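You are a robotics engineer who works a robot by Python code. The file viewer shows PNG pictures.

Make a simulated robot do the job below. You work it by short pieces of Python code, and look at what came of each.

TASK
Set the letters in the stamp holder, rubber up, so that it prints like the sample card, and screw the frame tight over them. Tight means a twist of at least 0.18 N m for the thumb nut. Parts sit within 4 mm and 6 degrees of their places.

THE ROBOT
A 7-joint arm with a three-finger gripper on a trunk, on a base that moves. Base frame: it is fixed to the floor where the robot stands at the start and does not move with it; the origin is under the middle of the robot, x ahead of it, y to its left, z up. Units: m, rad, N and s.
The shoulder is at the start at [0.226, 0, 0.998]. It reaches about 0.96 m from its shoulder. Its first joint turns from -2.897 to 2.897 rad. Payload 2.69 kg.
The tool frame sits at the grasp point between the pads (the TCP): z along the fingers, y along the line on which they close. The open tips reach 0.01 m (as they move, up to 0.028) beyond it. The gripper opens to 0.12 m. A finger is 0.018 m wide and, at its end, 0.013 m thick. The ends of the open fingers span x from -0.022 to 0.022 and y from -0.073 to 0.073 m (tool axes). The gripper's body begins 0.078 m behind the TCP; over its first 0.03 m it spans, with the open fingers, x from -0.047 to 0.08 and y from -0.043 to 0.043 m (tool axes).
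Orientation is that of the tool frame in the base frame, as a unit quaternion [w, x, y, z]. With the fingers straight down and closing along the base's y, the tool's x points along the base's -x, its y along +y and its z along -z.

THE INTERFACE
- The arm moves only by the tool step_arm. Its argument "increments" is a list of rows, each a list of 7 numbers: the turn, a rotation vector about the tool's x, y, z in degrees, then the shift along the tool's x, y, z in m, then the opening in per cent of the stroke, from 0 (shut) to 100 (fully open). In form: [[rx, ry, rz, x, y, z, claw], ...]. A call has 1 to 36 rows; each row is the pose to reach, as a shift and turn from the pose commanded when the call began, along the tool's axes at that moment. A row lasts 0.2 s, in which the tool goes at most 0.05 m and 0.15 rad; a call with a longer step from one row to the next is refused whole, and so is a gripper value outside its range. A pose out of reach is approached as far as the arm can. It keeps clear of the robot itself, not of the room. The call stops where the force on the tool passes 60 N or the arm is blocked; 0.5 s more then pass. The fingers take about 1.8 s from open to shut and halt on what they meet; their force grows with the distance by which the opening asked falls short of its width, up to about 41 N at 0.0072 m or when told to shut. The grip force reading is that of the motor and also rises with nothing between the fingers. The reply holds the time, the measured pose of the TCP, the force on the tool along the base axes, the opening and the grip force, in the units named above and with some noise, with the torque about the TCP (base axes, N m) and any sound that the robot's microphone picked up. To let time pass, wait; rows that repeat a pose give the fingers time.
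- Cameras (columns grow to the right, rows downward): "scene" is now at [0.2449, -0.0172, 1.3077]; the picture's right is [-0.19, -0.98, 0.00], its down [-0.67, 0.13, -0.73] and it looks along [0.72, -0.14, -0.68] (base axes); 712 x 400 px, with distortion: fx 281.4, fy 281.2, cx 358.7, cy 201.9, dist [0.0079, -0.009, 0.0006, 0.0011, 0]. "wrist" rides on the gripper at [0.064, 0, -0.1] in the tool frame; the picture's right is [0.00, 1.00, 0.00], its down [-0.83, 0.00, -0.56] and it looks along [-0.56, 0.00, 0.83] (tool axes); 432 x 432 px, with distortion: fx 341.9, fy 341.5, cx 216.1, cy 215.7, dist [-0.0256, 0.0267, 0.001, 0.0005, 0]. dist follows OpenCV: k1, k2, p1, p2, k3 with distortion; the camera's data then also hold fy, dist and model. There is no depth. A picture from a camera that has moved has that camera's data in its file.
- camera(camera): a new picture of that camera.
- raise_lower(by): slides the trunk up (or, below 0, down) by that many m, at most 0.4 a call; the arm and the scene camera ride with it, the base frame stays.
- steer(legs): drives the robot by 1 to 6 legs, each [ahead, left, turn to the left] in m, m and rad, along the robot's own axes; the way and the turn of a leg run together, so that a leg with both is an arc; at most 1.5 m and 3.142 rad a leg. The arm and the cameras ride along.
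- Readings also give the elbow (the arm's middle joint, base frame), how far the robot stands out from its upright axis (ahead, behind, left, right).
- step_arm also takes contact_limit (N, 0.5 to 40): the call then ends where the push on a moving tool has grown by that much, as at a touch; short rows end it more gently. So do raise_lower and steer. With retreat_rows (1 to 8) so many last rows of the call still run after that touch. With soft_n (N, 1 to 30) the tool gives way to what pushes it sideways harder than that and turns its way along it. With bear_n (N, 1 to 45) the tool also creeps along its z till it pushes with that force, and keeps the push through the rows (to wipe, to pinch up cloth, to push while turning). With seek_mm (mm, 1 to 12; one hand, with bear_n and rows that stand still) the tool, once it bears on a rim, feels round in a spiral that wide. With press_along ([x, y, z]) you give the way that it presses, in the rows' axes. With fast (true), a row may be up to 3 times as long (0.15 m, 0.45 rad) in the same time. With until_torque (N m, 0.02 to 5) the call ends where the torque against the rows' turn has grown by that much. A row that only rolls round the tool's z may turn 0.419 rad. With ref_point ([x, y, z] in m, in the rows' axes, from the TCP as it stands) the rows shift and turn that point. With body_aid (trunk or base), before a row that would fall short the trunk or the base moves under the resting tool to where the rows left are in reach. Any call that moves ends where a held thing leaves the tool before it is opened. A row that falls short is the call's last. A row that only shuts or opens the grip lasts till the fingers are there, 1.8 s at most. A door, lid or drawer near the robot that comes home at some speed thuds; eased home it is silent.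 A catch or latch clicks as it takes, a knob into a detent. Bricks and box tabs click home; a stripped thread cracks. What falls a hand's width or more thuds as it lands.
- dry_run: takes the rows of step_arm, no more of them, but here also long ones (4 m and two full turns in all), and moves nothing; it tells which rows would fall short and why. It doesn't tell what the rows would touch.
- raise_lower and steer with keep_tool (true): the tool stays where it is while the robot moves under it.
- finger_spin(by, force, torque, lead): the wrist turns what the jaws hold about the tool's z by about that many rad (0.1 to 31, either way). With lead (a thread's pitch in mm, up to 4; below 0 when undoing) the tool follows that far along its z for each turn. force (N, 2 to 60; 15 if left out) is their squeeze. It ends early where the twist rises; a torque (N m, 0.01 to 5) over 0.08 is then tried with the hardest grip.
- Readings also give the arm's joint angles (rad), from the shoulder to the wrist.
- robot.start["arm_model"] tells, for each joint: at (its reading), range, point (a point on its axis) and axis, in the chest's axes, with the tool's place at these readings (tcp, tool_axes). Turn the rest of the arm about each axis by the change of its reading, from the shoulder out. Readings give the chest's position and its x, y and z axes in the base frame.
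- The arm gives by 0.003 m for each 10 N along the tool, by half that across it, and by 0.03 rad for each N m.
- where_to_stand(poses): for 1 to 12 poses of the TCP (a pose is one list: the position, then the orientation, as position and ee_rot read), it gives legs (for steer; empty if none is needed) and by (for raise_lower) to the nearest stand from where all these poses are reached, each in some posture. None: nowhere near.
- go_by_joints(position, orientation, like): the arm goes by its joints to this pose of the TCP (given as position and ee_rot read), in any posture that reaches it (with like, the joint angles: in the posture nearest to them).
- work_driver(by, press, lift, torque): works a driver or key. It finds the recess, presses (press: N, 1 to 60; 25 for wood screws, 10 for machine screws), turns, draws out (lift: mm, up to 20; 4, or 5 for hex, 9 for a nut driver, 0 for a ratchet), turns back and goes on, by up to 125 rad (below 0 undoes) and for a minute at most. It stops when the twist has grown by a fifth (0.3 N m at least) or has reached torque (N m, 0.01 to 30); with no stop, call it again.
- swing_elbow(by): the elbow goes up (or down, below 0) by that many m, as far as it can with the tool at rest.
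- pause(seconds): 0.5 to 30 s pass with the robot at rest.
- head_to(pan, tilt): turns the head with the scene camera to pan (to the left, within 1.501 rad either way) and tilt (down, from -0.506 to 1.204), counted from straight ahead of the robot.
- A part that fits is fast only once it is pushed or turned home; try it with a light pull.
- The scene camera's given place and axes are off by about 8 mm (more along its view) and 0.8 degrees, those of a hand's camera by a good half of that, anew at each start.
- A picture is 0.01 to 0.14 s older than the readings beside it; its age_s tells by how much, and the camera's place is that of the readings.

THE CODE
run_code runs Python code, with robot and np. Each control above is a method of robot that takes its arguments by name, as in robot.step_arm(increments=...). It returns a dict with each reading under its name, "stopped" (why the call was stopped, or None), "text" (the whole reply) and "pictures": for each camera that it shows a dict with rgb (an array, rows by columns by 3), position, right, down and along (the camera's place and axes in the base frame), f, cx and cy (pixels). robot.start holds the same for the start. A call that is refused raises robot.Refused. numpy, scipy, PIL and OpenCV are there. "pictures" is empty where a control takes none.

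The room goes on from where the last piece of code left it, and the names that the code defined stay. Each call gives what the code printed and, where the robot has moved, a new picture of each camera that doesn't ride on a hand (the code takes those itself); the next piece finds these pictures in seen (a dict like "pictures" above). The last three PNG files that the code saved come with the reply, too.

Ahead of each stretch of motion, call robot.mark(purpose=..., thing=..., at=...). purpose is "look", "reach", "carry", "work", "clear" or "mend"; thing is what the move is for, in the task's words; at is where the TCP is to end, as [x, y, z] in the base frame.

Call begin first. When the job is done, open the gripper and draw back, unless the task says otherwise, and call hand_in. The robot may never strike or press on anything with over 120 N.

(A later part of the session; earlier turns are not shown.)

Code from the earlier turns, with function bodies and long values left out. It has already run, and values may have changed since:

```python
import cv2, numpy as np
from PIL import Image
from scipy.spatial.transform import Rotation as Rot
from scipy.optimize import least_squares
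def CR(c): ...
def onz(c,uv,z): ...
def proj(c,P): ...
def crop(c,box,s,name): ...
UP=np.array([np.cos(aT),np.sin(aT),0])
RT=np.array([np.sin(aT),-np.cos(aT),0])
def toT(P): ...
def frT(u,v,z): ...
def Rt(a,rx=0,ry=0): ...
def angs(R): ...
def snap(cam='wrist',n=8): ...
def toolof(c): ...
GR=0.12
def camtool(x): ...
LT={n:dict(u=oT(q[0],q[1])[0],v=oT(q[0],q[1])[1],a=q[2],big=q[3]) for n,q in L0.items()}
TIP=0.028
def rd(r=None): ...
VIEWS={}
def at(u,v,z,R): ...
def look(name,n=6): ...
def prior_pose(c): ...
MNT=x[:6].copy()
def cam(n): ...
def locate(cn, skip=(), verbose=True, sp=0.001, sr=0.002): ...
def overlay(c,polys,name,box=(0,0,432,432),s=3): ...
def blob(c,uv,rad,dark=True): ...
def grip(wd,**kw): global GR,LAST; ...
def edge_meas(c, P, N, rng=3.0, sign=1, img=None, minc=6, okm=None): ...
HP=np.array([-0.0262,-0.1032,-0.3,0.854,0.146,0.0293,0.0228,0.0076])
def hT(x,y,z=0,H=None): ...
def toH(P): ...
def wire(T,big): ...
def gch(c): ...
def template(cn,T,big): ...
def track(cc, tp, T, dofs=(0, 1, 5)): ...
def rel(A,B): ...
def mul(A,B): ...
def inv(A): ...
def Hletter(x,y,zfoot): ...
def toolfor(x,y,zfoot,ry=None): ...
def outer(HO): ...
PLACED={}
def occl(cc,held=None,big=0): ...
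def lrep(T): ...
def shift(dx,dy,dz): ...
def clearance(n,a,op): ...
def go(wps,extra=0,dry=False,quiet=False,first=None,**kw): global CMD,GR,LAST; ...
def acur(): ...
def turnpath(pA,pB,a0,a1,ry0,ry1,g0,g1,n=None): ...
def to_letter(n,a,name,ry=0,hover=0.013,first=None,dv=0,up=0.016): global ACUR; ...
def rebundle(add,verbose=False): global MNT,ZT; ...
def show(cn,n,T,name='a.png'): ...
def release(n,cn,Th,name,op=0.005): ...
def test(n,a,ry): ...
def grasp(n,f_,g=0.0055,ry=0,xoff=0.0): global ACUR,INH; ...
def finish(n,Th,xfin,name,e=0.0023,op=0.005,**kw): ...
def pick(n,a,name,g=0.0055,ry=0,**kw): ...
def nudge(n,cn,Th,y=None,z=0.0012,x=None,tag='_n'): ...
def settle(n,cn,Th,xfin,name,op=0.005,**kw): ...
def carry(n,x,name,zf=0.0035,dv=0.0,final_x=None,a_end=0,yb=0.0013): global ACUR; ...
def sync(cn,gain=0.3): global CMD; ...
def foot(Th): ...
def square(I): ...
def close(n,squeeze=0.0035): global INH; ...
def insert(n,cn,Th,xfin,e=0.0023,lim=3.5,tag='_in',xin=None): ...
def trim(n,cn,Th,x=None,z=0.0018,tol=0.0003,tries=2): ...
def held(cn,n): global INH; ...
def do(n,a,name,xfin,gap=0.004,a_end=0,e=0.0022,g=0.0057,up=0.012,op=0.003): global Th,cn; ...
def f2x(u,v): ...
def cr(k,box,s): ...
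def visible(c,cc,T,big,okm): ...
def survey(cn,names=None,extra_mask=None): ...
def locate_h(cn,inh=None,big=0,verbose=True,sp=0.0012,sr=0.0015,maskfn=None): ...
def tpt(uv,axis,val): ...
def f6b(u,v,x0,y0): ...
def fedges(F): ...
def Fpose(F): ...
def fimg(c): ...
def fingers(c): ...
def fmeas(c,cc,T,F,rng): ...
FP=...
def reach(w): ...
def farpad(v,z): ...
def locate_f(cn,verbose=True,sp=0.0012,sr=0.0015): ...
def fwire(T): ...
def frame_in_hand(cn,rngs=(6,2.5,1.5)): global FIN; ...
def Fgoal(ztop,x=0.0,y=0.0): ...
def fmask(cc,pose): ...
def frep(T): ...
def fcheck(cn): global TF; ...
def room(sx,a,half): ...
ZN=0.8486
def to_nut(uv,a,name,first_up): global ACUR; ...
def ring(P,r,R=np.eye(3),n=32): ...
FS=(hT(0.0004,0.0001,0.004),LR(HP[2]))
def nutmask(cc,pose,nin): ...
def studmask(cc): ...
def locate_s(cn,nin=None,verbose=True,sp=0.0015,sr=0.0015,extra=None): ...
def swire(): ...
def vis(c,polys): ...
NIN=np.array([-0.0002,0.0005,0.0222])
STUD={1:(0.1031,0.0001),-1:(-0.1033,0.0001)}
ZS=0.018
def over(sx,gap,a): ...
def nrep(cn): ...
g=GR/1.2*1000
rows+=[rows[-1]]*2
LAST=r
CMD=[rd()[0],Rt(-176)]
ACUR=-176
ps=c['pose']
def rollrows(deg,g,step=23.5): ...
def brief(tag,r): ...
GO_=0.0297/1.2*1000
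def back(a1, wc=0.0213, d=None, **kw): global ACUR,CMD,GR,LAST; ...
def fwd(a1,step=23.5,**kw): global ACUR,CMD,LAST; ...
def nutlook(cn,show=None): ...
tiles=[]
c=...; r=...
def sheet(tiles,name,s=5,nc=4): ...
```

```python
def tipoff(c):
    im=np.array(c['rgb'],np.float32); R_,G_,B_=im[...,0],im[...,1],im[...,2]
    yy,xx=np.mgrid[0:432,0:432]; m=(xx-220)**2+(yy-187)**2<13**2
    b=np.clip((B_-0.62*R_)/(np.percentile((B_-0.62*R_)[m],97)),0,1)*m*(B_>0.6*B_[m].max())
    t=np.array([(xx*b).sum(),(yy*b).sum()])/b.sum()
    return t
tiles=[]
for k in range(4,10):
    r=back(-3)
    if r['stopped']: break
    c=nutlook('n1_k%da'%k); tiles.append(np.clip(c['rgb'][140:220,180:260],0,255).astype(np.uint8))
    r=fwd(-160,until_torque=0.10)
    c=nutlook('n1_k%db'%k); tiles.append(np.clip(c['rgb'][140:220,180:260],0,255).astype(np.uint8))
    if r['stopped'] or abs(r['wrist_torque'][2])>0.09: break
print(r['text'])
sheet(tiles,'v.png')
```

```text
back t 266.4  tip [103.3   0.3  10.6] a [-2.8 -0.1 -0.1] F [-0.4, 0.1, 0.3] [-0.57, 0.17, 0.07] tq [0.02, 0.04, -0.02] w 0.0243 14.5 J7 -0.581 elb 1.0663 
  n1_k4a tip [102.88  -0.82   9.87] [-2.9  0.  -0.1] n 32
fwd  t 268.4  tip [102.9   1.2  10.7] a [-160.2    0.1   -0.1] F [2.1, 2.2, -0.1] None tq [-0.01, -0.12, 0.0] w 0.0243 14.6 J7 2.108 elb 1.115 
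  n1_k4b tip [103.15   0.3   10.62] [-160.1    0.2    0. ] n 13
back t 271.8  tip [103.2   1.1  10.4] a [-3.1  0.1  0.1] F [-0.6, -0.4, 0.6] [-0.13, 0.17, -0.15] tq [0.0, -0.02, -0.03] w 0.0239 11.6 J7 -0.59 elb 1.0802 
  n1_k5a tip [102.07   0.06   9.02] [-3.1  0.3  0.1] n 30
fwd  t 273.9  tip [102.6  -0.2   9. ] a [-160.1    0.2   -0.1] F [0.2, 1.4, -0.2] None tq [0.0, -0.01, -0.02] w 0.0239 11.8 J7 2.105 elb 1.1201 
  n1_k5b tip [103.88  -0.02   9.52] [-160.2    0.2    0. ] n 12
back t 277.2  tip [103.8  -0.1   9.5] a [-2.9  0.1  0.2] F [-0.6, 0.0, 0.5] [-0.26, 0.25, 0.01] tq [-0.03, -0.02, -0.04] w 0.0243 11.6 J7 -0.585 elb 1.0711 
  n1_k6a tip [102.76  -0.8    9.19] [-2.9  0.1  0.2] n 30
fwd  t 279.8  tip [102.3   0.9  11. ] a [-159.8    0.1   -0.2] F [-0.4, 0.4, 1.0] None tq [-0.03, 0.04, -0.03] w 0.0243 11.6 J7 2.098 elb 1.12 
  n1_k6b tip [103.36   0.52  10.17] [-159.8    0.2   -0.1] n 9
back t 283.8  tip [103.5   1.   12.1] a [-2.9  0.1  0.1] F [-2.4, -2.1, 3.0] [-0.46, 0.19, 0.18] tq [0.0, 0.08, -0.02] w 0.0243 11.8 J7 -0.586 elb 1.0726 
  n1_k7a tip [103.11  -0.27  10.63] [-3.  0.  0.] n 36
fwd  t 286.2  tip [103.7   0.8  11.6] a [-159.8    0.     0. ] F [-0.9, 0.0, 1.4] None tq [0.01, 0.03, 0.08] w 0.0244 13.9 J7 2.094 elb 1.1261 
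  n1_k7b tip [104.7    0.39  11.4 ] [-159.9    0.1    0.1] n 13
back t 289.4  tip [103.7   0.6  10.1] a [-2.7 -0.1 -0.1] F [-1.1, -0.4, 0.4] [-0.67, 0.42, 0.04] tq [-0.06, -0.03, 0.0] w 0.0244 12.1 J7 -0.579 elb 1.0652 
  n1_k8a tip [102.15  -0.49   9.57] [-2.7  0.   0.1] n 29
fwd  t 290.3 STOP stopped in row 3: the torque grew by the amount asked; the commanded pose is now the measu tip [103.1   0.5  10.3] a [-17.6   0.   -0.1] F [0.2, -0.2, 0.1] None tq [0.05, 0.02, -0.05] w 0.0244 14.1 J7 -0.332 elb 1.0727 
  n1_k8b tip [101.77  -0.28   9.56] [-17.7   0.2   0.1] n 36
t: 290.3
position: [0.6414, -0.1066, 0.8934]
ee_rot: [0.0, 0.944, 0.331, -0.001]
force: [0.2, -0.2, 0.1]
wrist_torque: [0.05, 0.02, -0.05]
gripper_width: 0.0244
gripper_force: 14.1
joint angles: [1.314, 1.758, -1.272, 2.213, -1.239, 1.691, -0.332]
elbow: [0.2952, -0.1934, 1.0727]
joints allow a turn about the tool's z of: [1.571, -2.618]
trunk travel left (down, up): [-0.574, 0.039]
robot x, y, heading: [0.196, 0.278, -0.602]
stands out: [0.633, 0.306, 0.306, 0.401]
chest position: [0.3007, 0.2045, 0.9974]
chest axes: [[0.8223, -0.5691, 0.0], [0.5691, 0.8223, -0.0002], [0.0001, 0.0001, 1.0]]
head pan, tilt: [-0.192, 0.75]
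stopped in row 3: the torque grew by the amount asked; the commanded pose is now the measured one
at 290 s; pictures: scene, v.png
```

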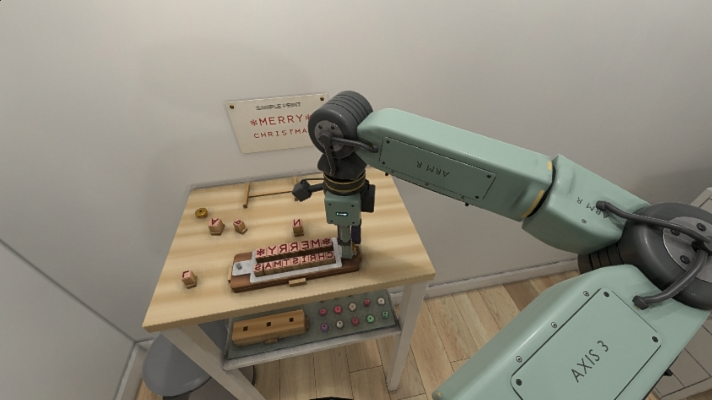

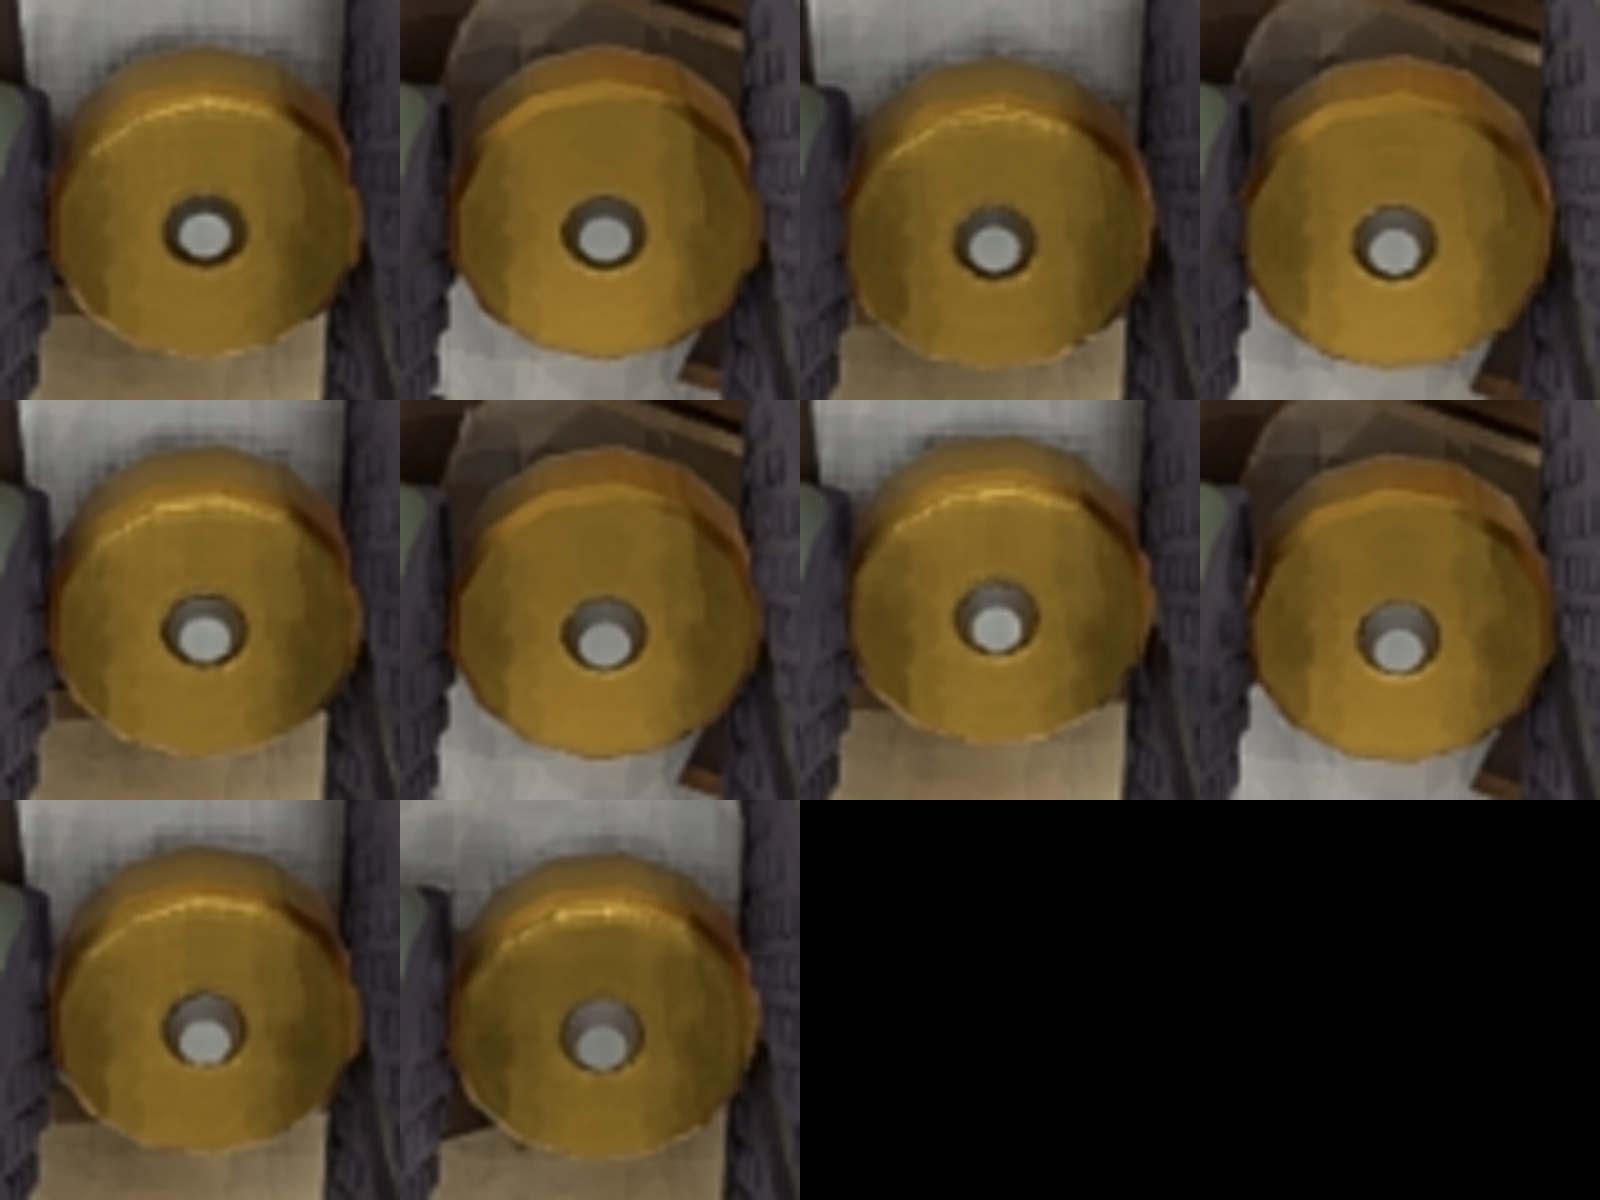

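```python
r=grip(0.0); print(r['wrist_torque'])
a0=ACUR
rows=[[0,0,3.0*k,0,0,0,0] for k in range(1,31)]
r=robot.step_arm(increments=rows,until_torque=0.28); LAST=r; print(r['text'])
c=nutlook('n1_T','v.png'); ACUR=float(angs(c['pose'][1])[0]); CMD=[rd(r)[0],Rt(ACUR)]; print(a0,ACUR)
crop(c,(0,0,432,432),2,'v2.png')
```

```text
grip t 290.9 None w 0.0244 f 38.9 F [-0.9, 0.2, -1.1] [0.6414, -0.1066, 0.8934]
[0.03, 0.0, 0.08]
t: 294.5
position: [0.642, -0.1062, 0.8937]
ee_rot: [-0.002, 0.994, 0.11, 0.001]
force: [-0.6, 0.4, 0.1]
wrist_torque: [0.01, 0.03, -0.15]
gripper_width: 0.0243
gripper_force: 38.5
joint angles: [1.335, 1.819, -1.3, 2.217, -1.21, 1.628, 0.101]
elbow: [0.29, -0.1873, 1.0966]
joints allow a turn about the tool's z of: [1.222, -3.142]
trunk travel left (down, up): [-0.574, 0.039]
robot x, y, heading: [0.196, 0.278, -0.602]
stands out: [0.649, 0.306, 0.306, 0.401]
chest position: [0.3007, 0.2044, 0.9974]
chest axes: [[0.8223, -0.569, 0.0], [0.569, 0.8223, 0.0], [0.0, 0.0, 1.0]]
head pan, tilt: [-0.192, 0.75]
stopped in row 10: the torque grew by the amount asked; the commanded pose is now the measured one
  n1_T tip [101.41   0.8    9.55] [-43.3   0.2   0.1] n 24
-17.560867780248373 -43.30167324508446
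at 295 s; pictures: scene, v.png, v2.png
```

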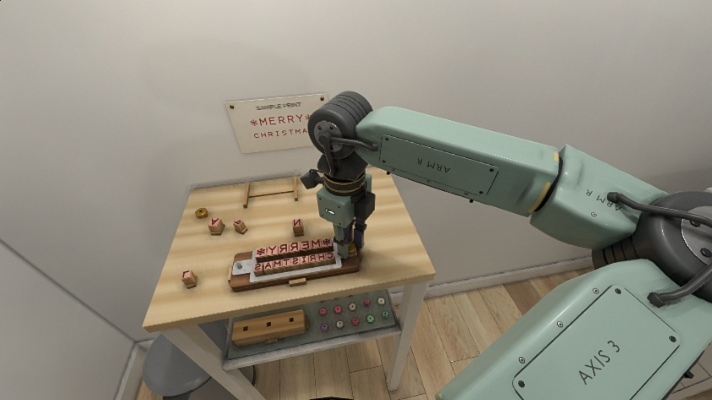

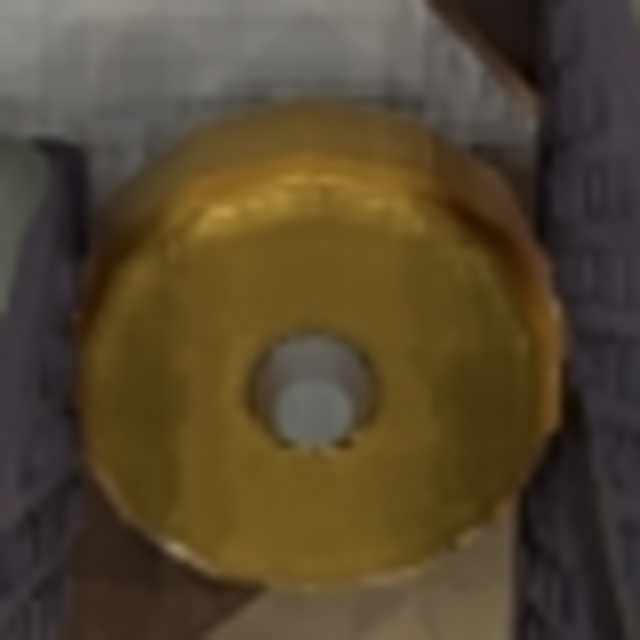

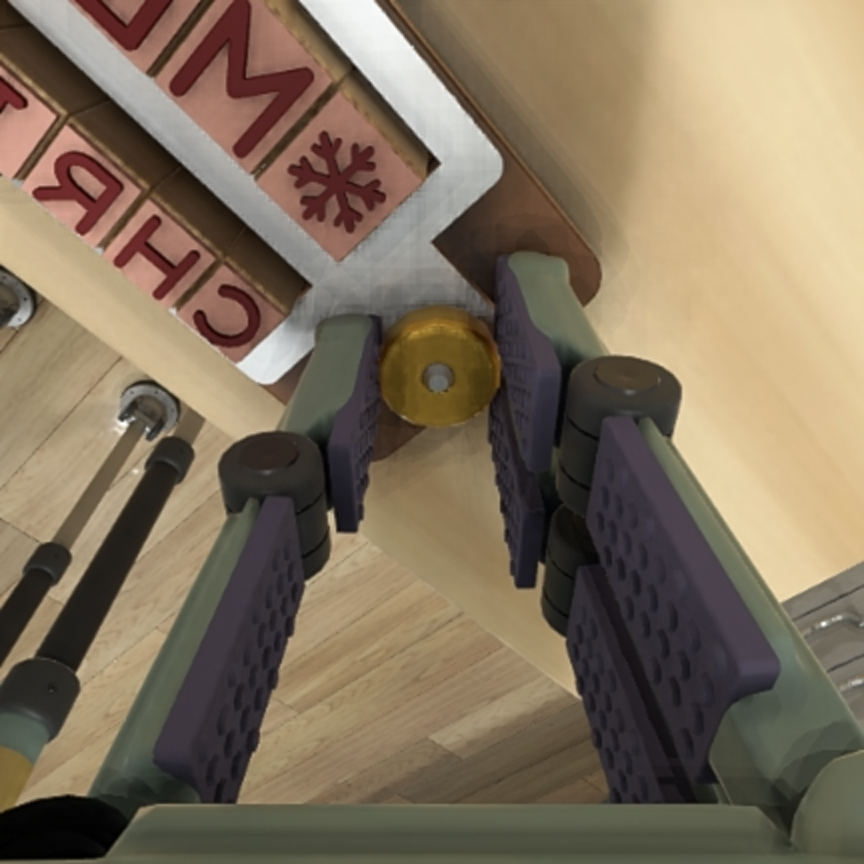

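```python
def twist(deg):
    global LAST,ACUR,CMD
    n=max(1,int(np.ceil(deg/2.5)))
    rows=[[0,0,deg*k/n,0,0,0,0] for k in range(1,n+1)]; rows+=[rows[-1]]*2
    r=robot.step_arm(increments=rows); LAST=r; ACUR-=deg; CMD=[CMD[0],Rt(ACUR)]; brief('twist',r); return r
r=twist(6)
rc=robot.camera(camera='wrist'); print(rc.keys(), rc.get('wrist_torque'))
```

```text
twist t 295.6  tip [102.4   0.2  10.6] a [-48.4   0.2   0. ] F [-2.9, 2.4, 0.6] [-2.0, 2.47, 0.75] tq [0.02, 0.03, 0.29] w 0.0243 38.6 J7 0.18 elb 1.097 
dict_keys(['stopped', 'text', 'taken', 'pictures']) None
at 296 s; pictures: scene
```

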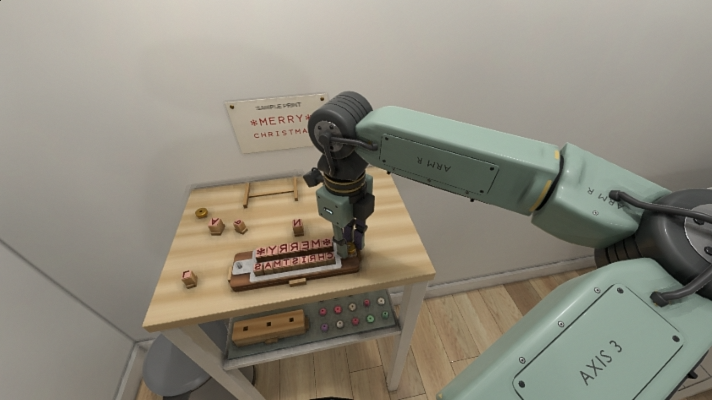

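```python
r=robot.pause(seconds=0.5); LAST=r; brief('pause',r)
c=nutlook('n1_T2','v.png'); print(ACUR)
print([(a,float(room(-1,a,3.1))) for a in range(-30,200,15)])
print({n:(round(l['u'],3),round(l['v'],3)) for n,l in LT.items() if not l.get('gone')})
# way to nut 2
p0=c['pose'][0]; CMD=[p0.copy(),Rt(ACUR)]
for a in (60,75,90,110):
    R=Rt(a); pe=at(-0.2371,0.0837,ZN+0.016,R); pA=p0+[0,0,0.02]; pB=pe.copy(); pB[2]=0.90+TIP
    wp=[(pA,CMD[1],0.031,0.012)]+turnpath(pA+[0,0,0.015],pB,ACUR,a,0,0,0.031,0.036)+[(pe,R,0.036,0.014)]
    print(a,go(wp,dry=True,extra=1))
S=snap('scene',6); crop(S,(170,160,380,310),5,'v2.png')
```

```text
pause t 296.1  tip [102.4   0.3  10.6] a [-48.5   0.1   0. ] F [-1.6, 1.9, 0.3] [-2.04, 2.63, 0.46] tq [-0.02, 0.08, 0.3] w 0.0243 38.3 J7 0.183 elb 1.097 
  n1_T2 tip [101.27   0.6    9.31] [-48.5   0.3  -0. ] n 19
-49.30167324508446
[(-30, 0.0), (-15, 3.6), (0, 9.9), (15, 14.3), (30, 8.5), (45, 4.1), (60, 3.2), (75, 3.3), (90, 2.5), (105, 3.7), (120, 3.1), (135, 5.7), (150, 10.1), (165, 12.8), (180, 8.3), (195, 2.0)]
{'xN': (np.float64(-0.019), np.float64(-0.015)), 'xP': (np.float64(-0.142), np.float64(0.013)), 'xA': (np.float64(-0.193), np.float64(0.024)), 'xL': (np.float64(-0.22), np.float64(-0.102))}
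60 True
75 True
90 True
110 True
at 296 s; pictures: scene, v.png, v2.png
```

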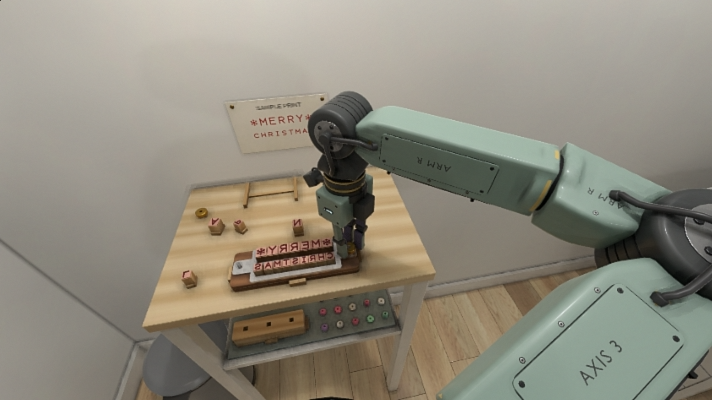

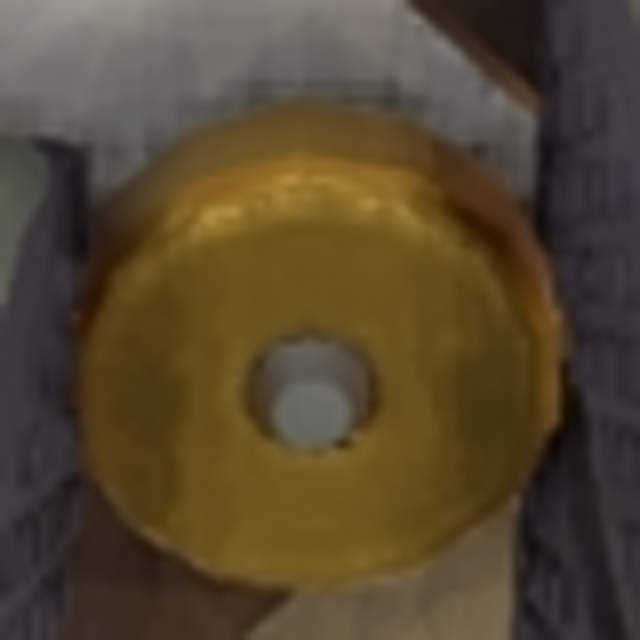

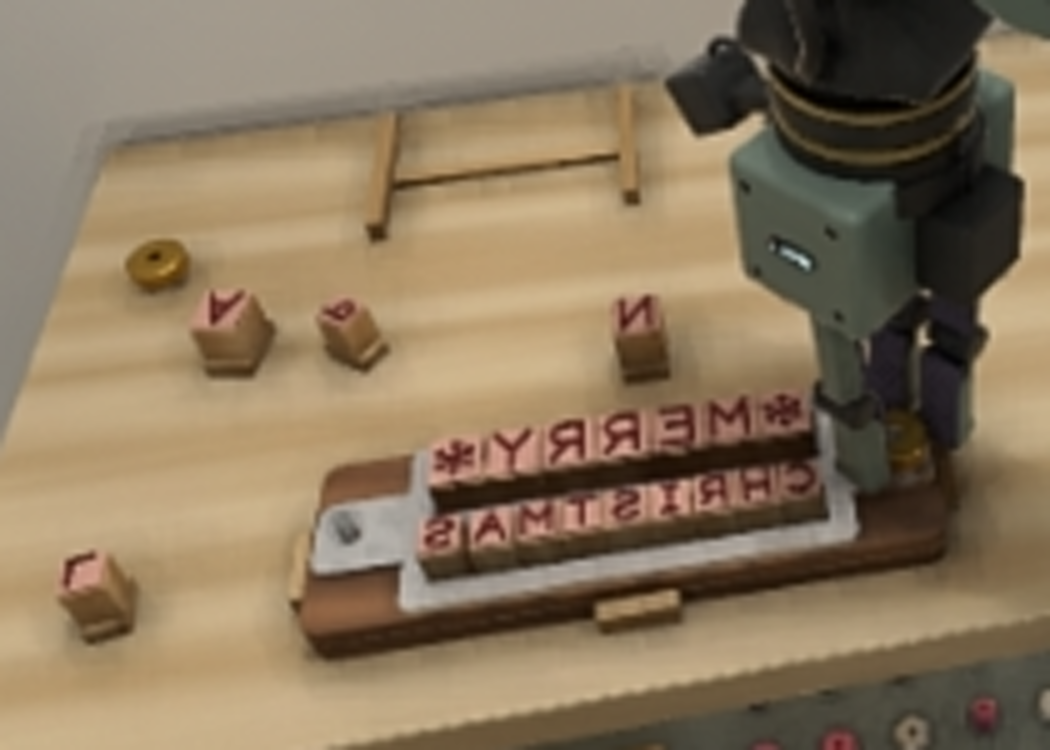

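```python
robot.mark(purpose='clear',thing='thumb nut',at=list(CMD[0]+[0,0,0.03]))
grip(0.031)
a=90; R=Rt(a); p0=CMD[0].copy(); uv=(-0.2371,0.0837)
pe=at(uv[0],uv[1],ZN+0.016,R); pA=p0+[0,0,0.017]; pB=pe.copy(); pB[2]=0.890+TIP
pA2=pA+(pB-pA)*0.04; pA2[2]=0.895+TIP
wp=[(pA,CMD[1],0.031,0.01),(pA2,CMD[1],0.031,0.018)]+turnpath(pA2,pB,ACUR,a,0,0,0.031,0.036)+[(pe,R,0.036,0.012)]
assert go(wp,dry=True,extra=1)
robot.mark(purpose='reach',thing='second thumb nut',at=list(at(uv[0],uv[1],ZN-0.006,R)))
go(wp,extra=1); ACUR=a
look('n2_pre',8); locate('n2_pre'); c=cam('n2_pre'); Pn=frT(uv[0],uv[1],ZN)
print(proj(c,Pn))
overlay(c,[ring(Pn,0.012),ring(Pn,0.0033)],'o.png',(0,0,432,432),3)
```

```text
grip t 296.7 None w 0.0309 f 0.1 F [-0.5, -0.4, -0.2] [0.6421, -0.106, 0.8929]
t 301.9 rows 25  tip [-237.2   81.9  867.1] ang [90.   0.1  0.3] F [0.1, -0.7, 0.2] w 0.0356 0.1 q [ 0.24  1.76 -1.46  1.33 -1.4   1.72 -2.04] 
 loc n2_pre [] d [0. 0. 0. 0. 0. 0.] res [] true-cmd [-0.3 -2.1  3.1]
[217.5039 163.3242]
at 302 s; pictures: scene, o.png
```

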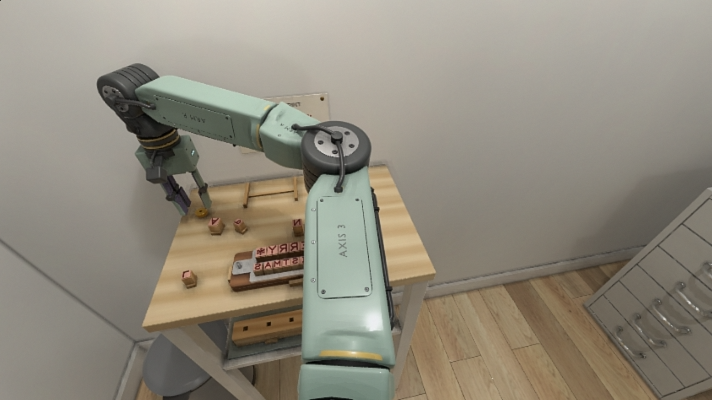

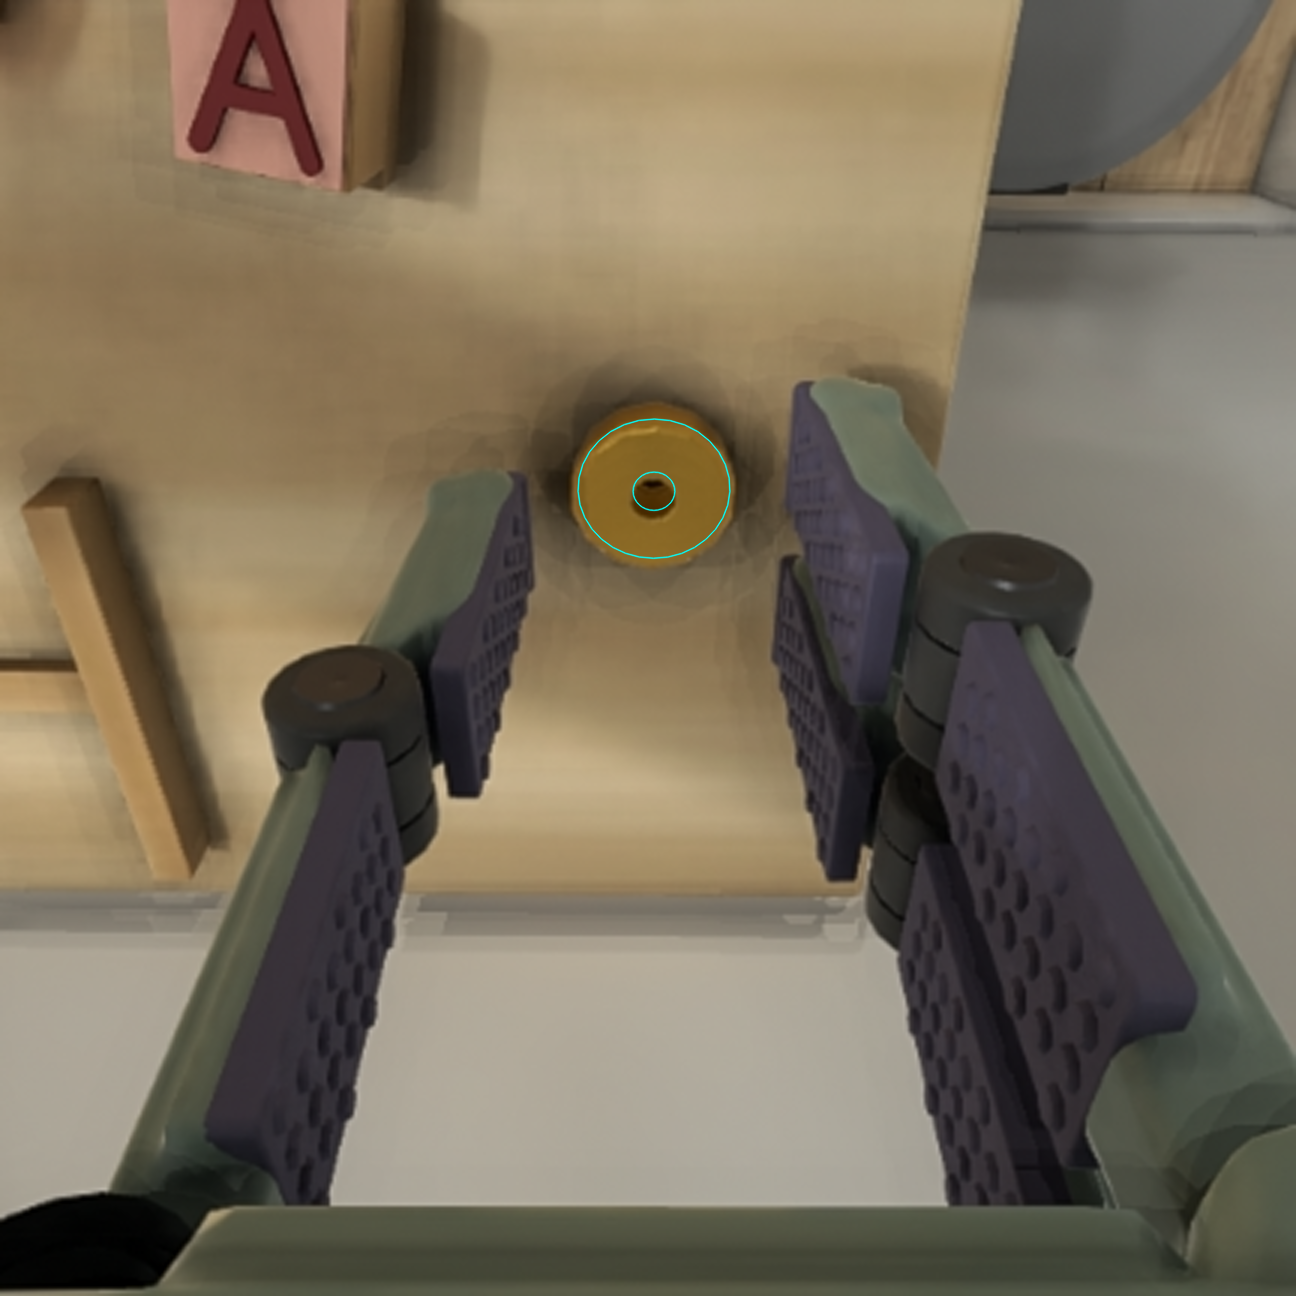

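```python
c=cam('n2_pre'); hb,hr=blob(c,(217.2,166),10); hb,hr=blob(c,hb,10); Pn=onz(c,np.array([hb]),ZN)
print(hb,hr,(toT(Pn)*1000).round(1),'in tool',((Pn-c['pose'][0])@c['pose'][1]*1000).round(1))
sync('n2_pre')
R=Rt(90); pg=Pn-R[:,1]*0.0005; pg[2]=ZN-0.0062+TIP
pm=pg.copy(); pm[2]+=0.009
go([(pm,R,0.036,0.008),(pg,R,0.034,0.005)],extra=1,contact_limit=6)
c=look('n2_g'); c['pose']=prior_pose(c); c=cam('n2_g'); hb,hr=blob(c,proj(c,Pn),12); hb,hr=blob(c,hb,11); Pn2=onz(c,np.array([hb]),ZN)
print(hb,hr,(toT(Pn2)*1000).round(1),'in tool',((Pn2-c['pose'][0])@c['pose'][1]*1000).round(1))
overlay(c,[ring(Pn2,0.012),ring(Pn2,0.0033)],'o2.png',(108,100,324,316),4)
```

```text
[217.1824 165.8867] 6.9755025 [-237.    85.   848.6] in tool [-3.7 -0.4 47.1]
t 303.4 rows 6  tip [-235.6   85.9  841.8] ang [90.  -0.2 -0.3] F [0.2, -0.7, -0.2] w 0.0338 0.2 q [ 0.25  1.73 -1.48  1.36 -1.44  1.68 -2.04] 
[220.8699 184.0082] 8.112887 [-237.    85.5  848.6] in tool [ 0.5  0.9 21.5]
at 303 s; pictures: scene, o2.png
```

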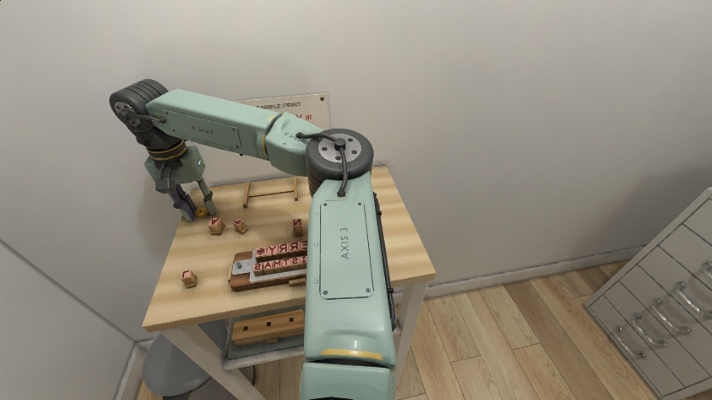

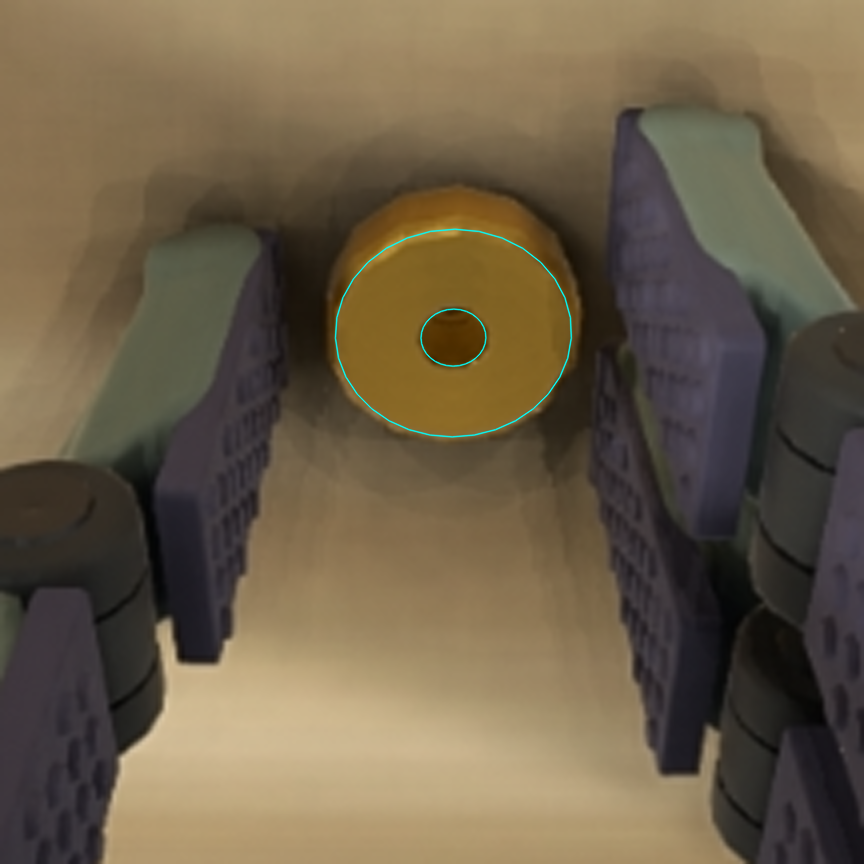

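```python
r=grip(0.0213)
c=look('n2_c'); c['pose']=prior_pose(c); hb,hr=blob(c,(220.2,185),11); hb,hr=blob(c,hb,11); print(hb,hr)
ct=camtool(MNT); zt=0.0217
NIN=onz(ct,np.array([hb]),zt); print('NIN',(NIN*1000).round(2)); HB2=hb
assert 0.0235<r['gripper_width']<0.0265 and abs(NIN[0])<0.0015
CMD[0]=(VIEWS['n2_g']['pose'][0]+c['pose'][0])/2
pe,R=over(-1,0.007,90); p0=CMD[0].copy()
pA=p0+[0,0,0.026]; pB=p0+(pe-p0)*0.1; pB[2]=pe[2]+0.004; pC=p0+(pe-p0)*0.95; pC[2]=pe[2]+0.008
wp=[(pA,R,GR,0.013),(pB,R,GR,0.018),(pC,R,GR,0.028),(pe,R,GR,0.007)]
assert go(wp,dry=True,extra=1)
robot.mark(purpose='carry',thing='second thumb nut',at=list(over(-1,-0.009,90)[0]))
go(wp,extra=1)
c=look('n2_o',8); locate_s('n2_o',NIN); nb=nrep('n2_o'); c=cam('n2_o'); ps=c['pose']; print(blob(c,HB2,11))
def dense(P,n=20): 
    Q=np.vstack([P,P[:1]]); return np.vstack([np.linspace(Q[i],Q[i+1],n,endpoint=False) for i in range(len(P))])
def over2(c,name,box=(0,0,432,432),s=3):
    ps=c['pose']; im=overlay(c,[ring(NIN,0.012)@ps[1].T+ps[0],ring(NIN,0.0033)@ps[1].T+ps[0]]+vis(c,swire()[3:]),None,box,s)
    for P in fwire(FS):
        P=dense(P,60); P=P[(P-c['position'])@c['along']>0.07]; Q=(P-c['position'])@CR(c); P=P[np.hypot(Q[:,0],Q[:,1])/Q[:,2]<0.9]
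        for q in ((proj(c,P).reshape(-1,2)-box[:2]+.5)*s-.5): cv2.circle(im,(int(q[0]*16),int(q[1]*16)),12,(0,255,255),-1,cv2.LINE_AA,4)
    Image.fromarray(im).save(name)
over2(c,'o.png')
```

```text
grip t 304.2 None w 0.0243 f 11.5 F [0.1, -0.3, 0.0] [0.9719, 0.0485, 0.8698]
[220.2565 187.7144] 8.122569
NIN [-1.39  0.7  21.7 ]
t 307.3 rows 15  tip [-127.1 -104.3  884.1] ang [90.1  0.1  0. ] F [-0.1, -0.5, -0.6] w 0.0243 11.4 q [ 0.73  1.78 -1.25  2.14 -1.22  1.72 -1.68] 
 locs n2_o n 20 [] [] d [ 0.3 -0.5 -0.1 -0.  -0.1  0.5] sd [0.21 0.34 1.46] mad 0.24 true-cmd [ 1.3 -0.4 -0.7]
n2_o nut bottom centre [-101.92   -0.3    24.27] [90.09  0.09  0.04]
(array([220.2571, 187.7606]), np.float32(7.9694734))
at 307 s; pictures: scene, o.png
```

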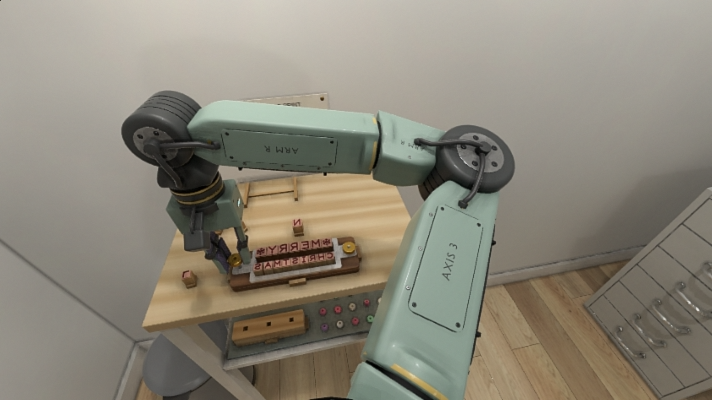

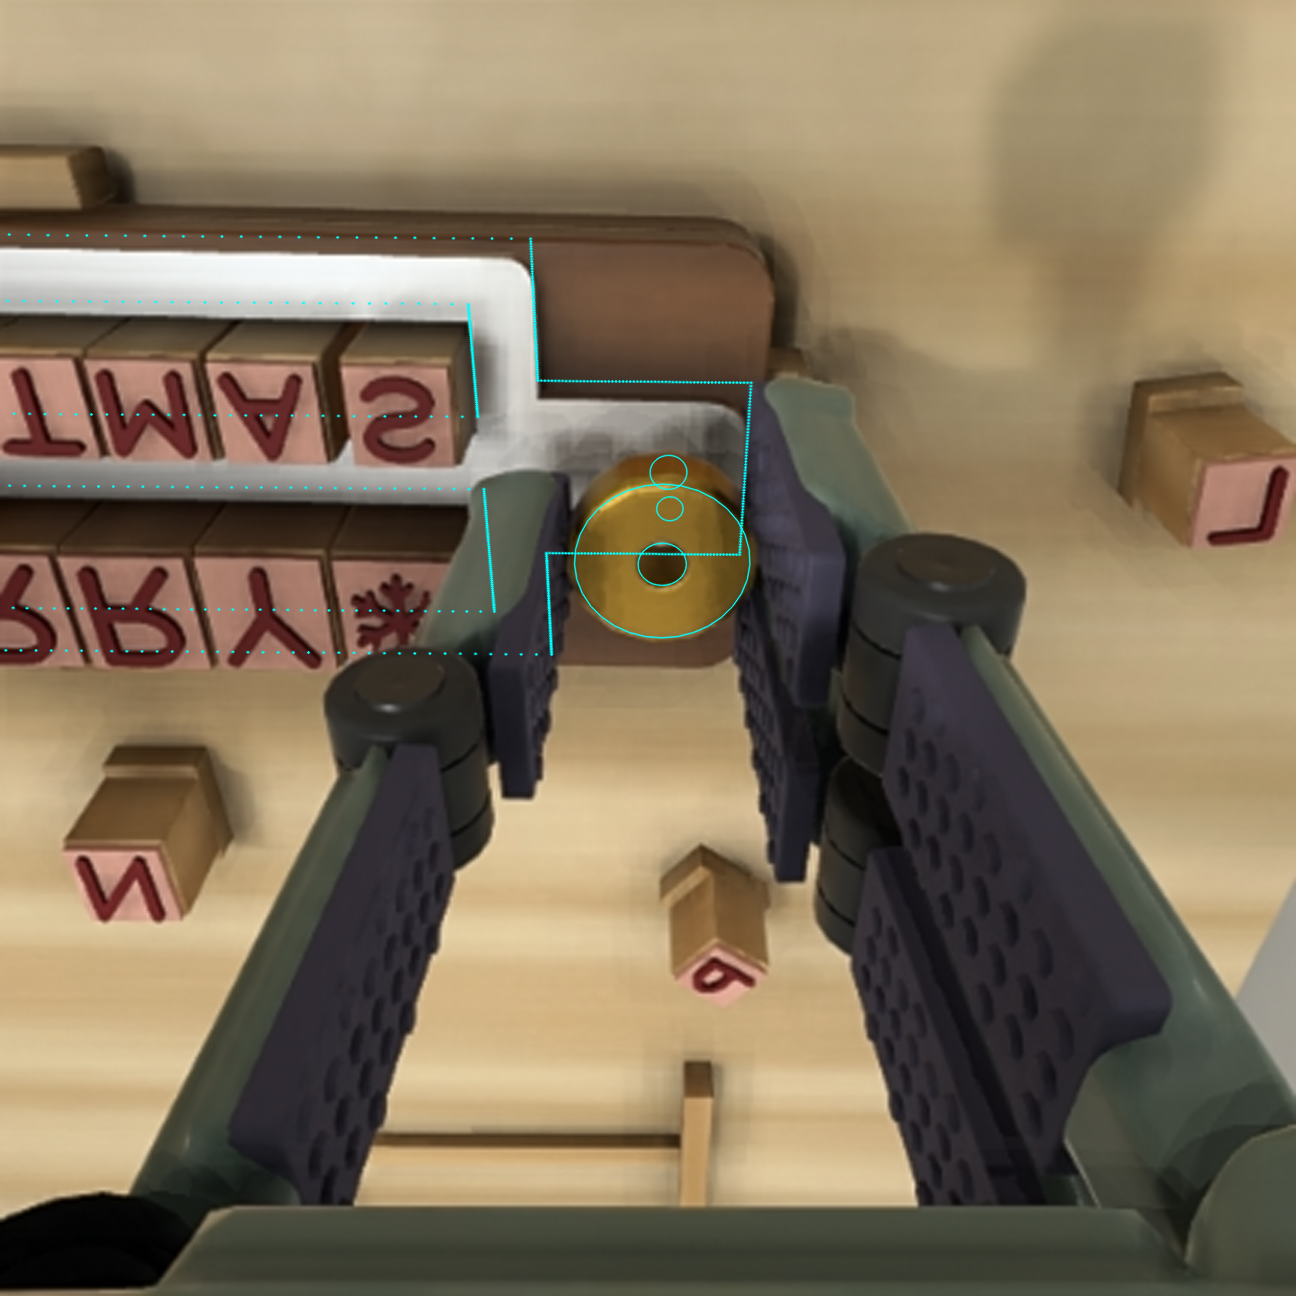

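```python
locate('n2_o'); c=VIEWS['n2_o']; cc=cam('n2_o'); pose=c['pose']
def hmove(x):
    # rigid move of the holder about its centre: du, dv, dyaw(deg)
    Rz=Rot.from_rotvec([0,0,np.radians(x[2])]).as_matrix(); ctr=hT(0,0,0)
    return lambda T:(ctr+Rz@(T[0]-ctr)+x[0]*RT+x[1]*UP,Rz@T[1])
def fit_hold(cn,x0,nin=None,rngs=(6,3,1.5)):
    c=VIEWS[cn]; cc=cam(cn); pose=c['pose']; x=np.array(x0,float); Pl,Nl=fedges(FP); global PLACED
    for rng in rngs:
        mv=hmove(x); T=mv(FS); old=PLACED; PLACED={k:mv(v) for k,v in old.items()}
        okm=fingers(c)&occl(cc)&nutmask(cc,pose,nin); okm[398:]=False; PLACED=old
        P=Pl@T[1].T+T[0];N=Nl@T[1].T; idx=np.where((P-cc['position'])@cc['along']>0.05)[0]
        q,n,g,ok=edge_meas(cc,P[idx],N[idx],rng,img=fimg(c),okm=okm,minc=10); idx,q,n=idx[ok],q[ok],n[ok]
        def raw(x): T=hmove(x)(FS); return ((proj(cc,Pl[idx]@T[1].T+T[0])-q)*n).sum(1)
        s=least_squares(lambda x:raw(x)/0.5,x,x_scale=[1e-3,1e-3,0.5],loss='cauchy'); x=s.x
        print(rng,len(idx),(x*[1000,1000,1]).round(2),np.median(np.abs(raw(x))).round(2))
    return x
xh_=fit_hold('n2_o',[0,0.0014,-0.75],NIN)
```

```text
loc n2_o ['xN', 'xP'] d [ 0.3 -0.9 -1.4  0.2  0.7  0. ] res [ 0.   0.  -0.1 -0.3] true-cmd [ 1.4 -0.8 -2.1]
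6 18 [ 0.21  0.86 -0.76] 0.07
3 30 [ 0.22  0.9  -0.74] 0.09
1.5 30 [ 0.22  0.9  -0.74] 0.08
at 307 s; pictures: none, as the robot has not moved
```

```python
mv=hmove(xh_); FS=mv(FS); PLACED={k:mv(v) for k,v in PLACED.items()}
HP=np.array(HP); HP[0]+=xh_[0]; HP[1]+=xh_[1]; HP[2]+=xh_[2]
print(HP,(toH(FS[0])*1000).round(2))
locate_s('n2_o',NIN); nb=nrep('n2_o'); over2(cam('n2_o'),'o.png')
# the frame's play on the left stud, from the scene picture taken after the first nut
crop(S,(222,250,262,280),20,'v.png')
crop(VIEWS['n2_o'],(180,125,260,205),10,'v2.png')
```

```text
[-0.0258 -0.1023 -1.0312  0.8551  0.1461  0.0291  0.0231  0.0069] [0.4 0.1 4. ]
 locs n2_o n 30 [] [] d [ 0.3 -1.1 -1.  -0.1 -0.1  0.2] sd [0.17 0.27 0.88] mad 0.1 true-cmd [ 1.3 -1.  -1.6]
n2_o nut bottom centre [-102.09   -3.12   23.35] [90.07  0.08  0.05]
at 307 s; pictures: o.png, v.png, v2.png
```

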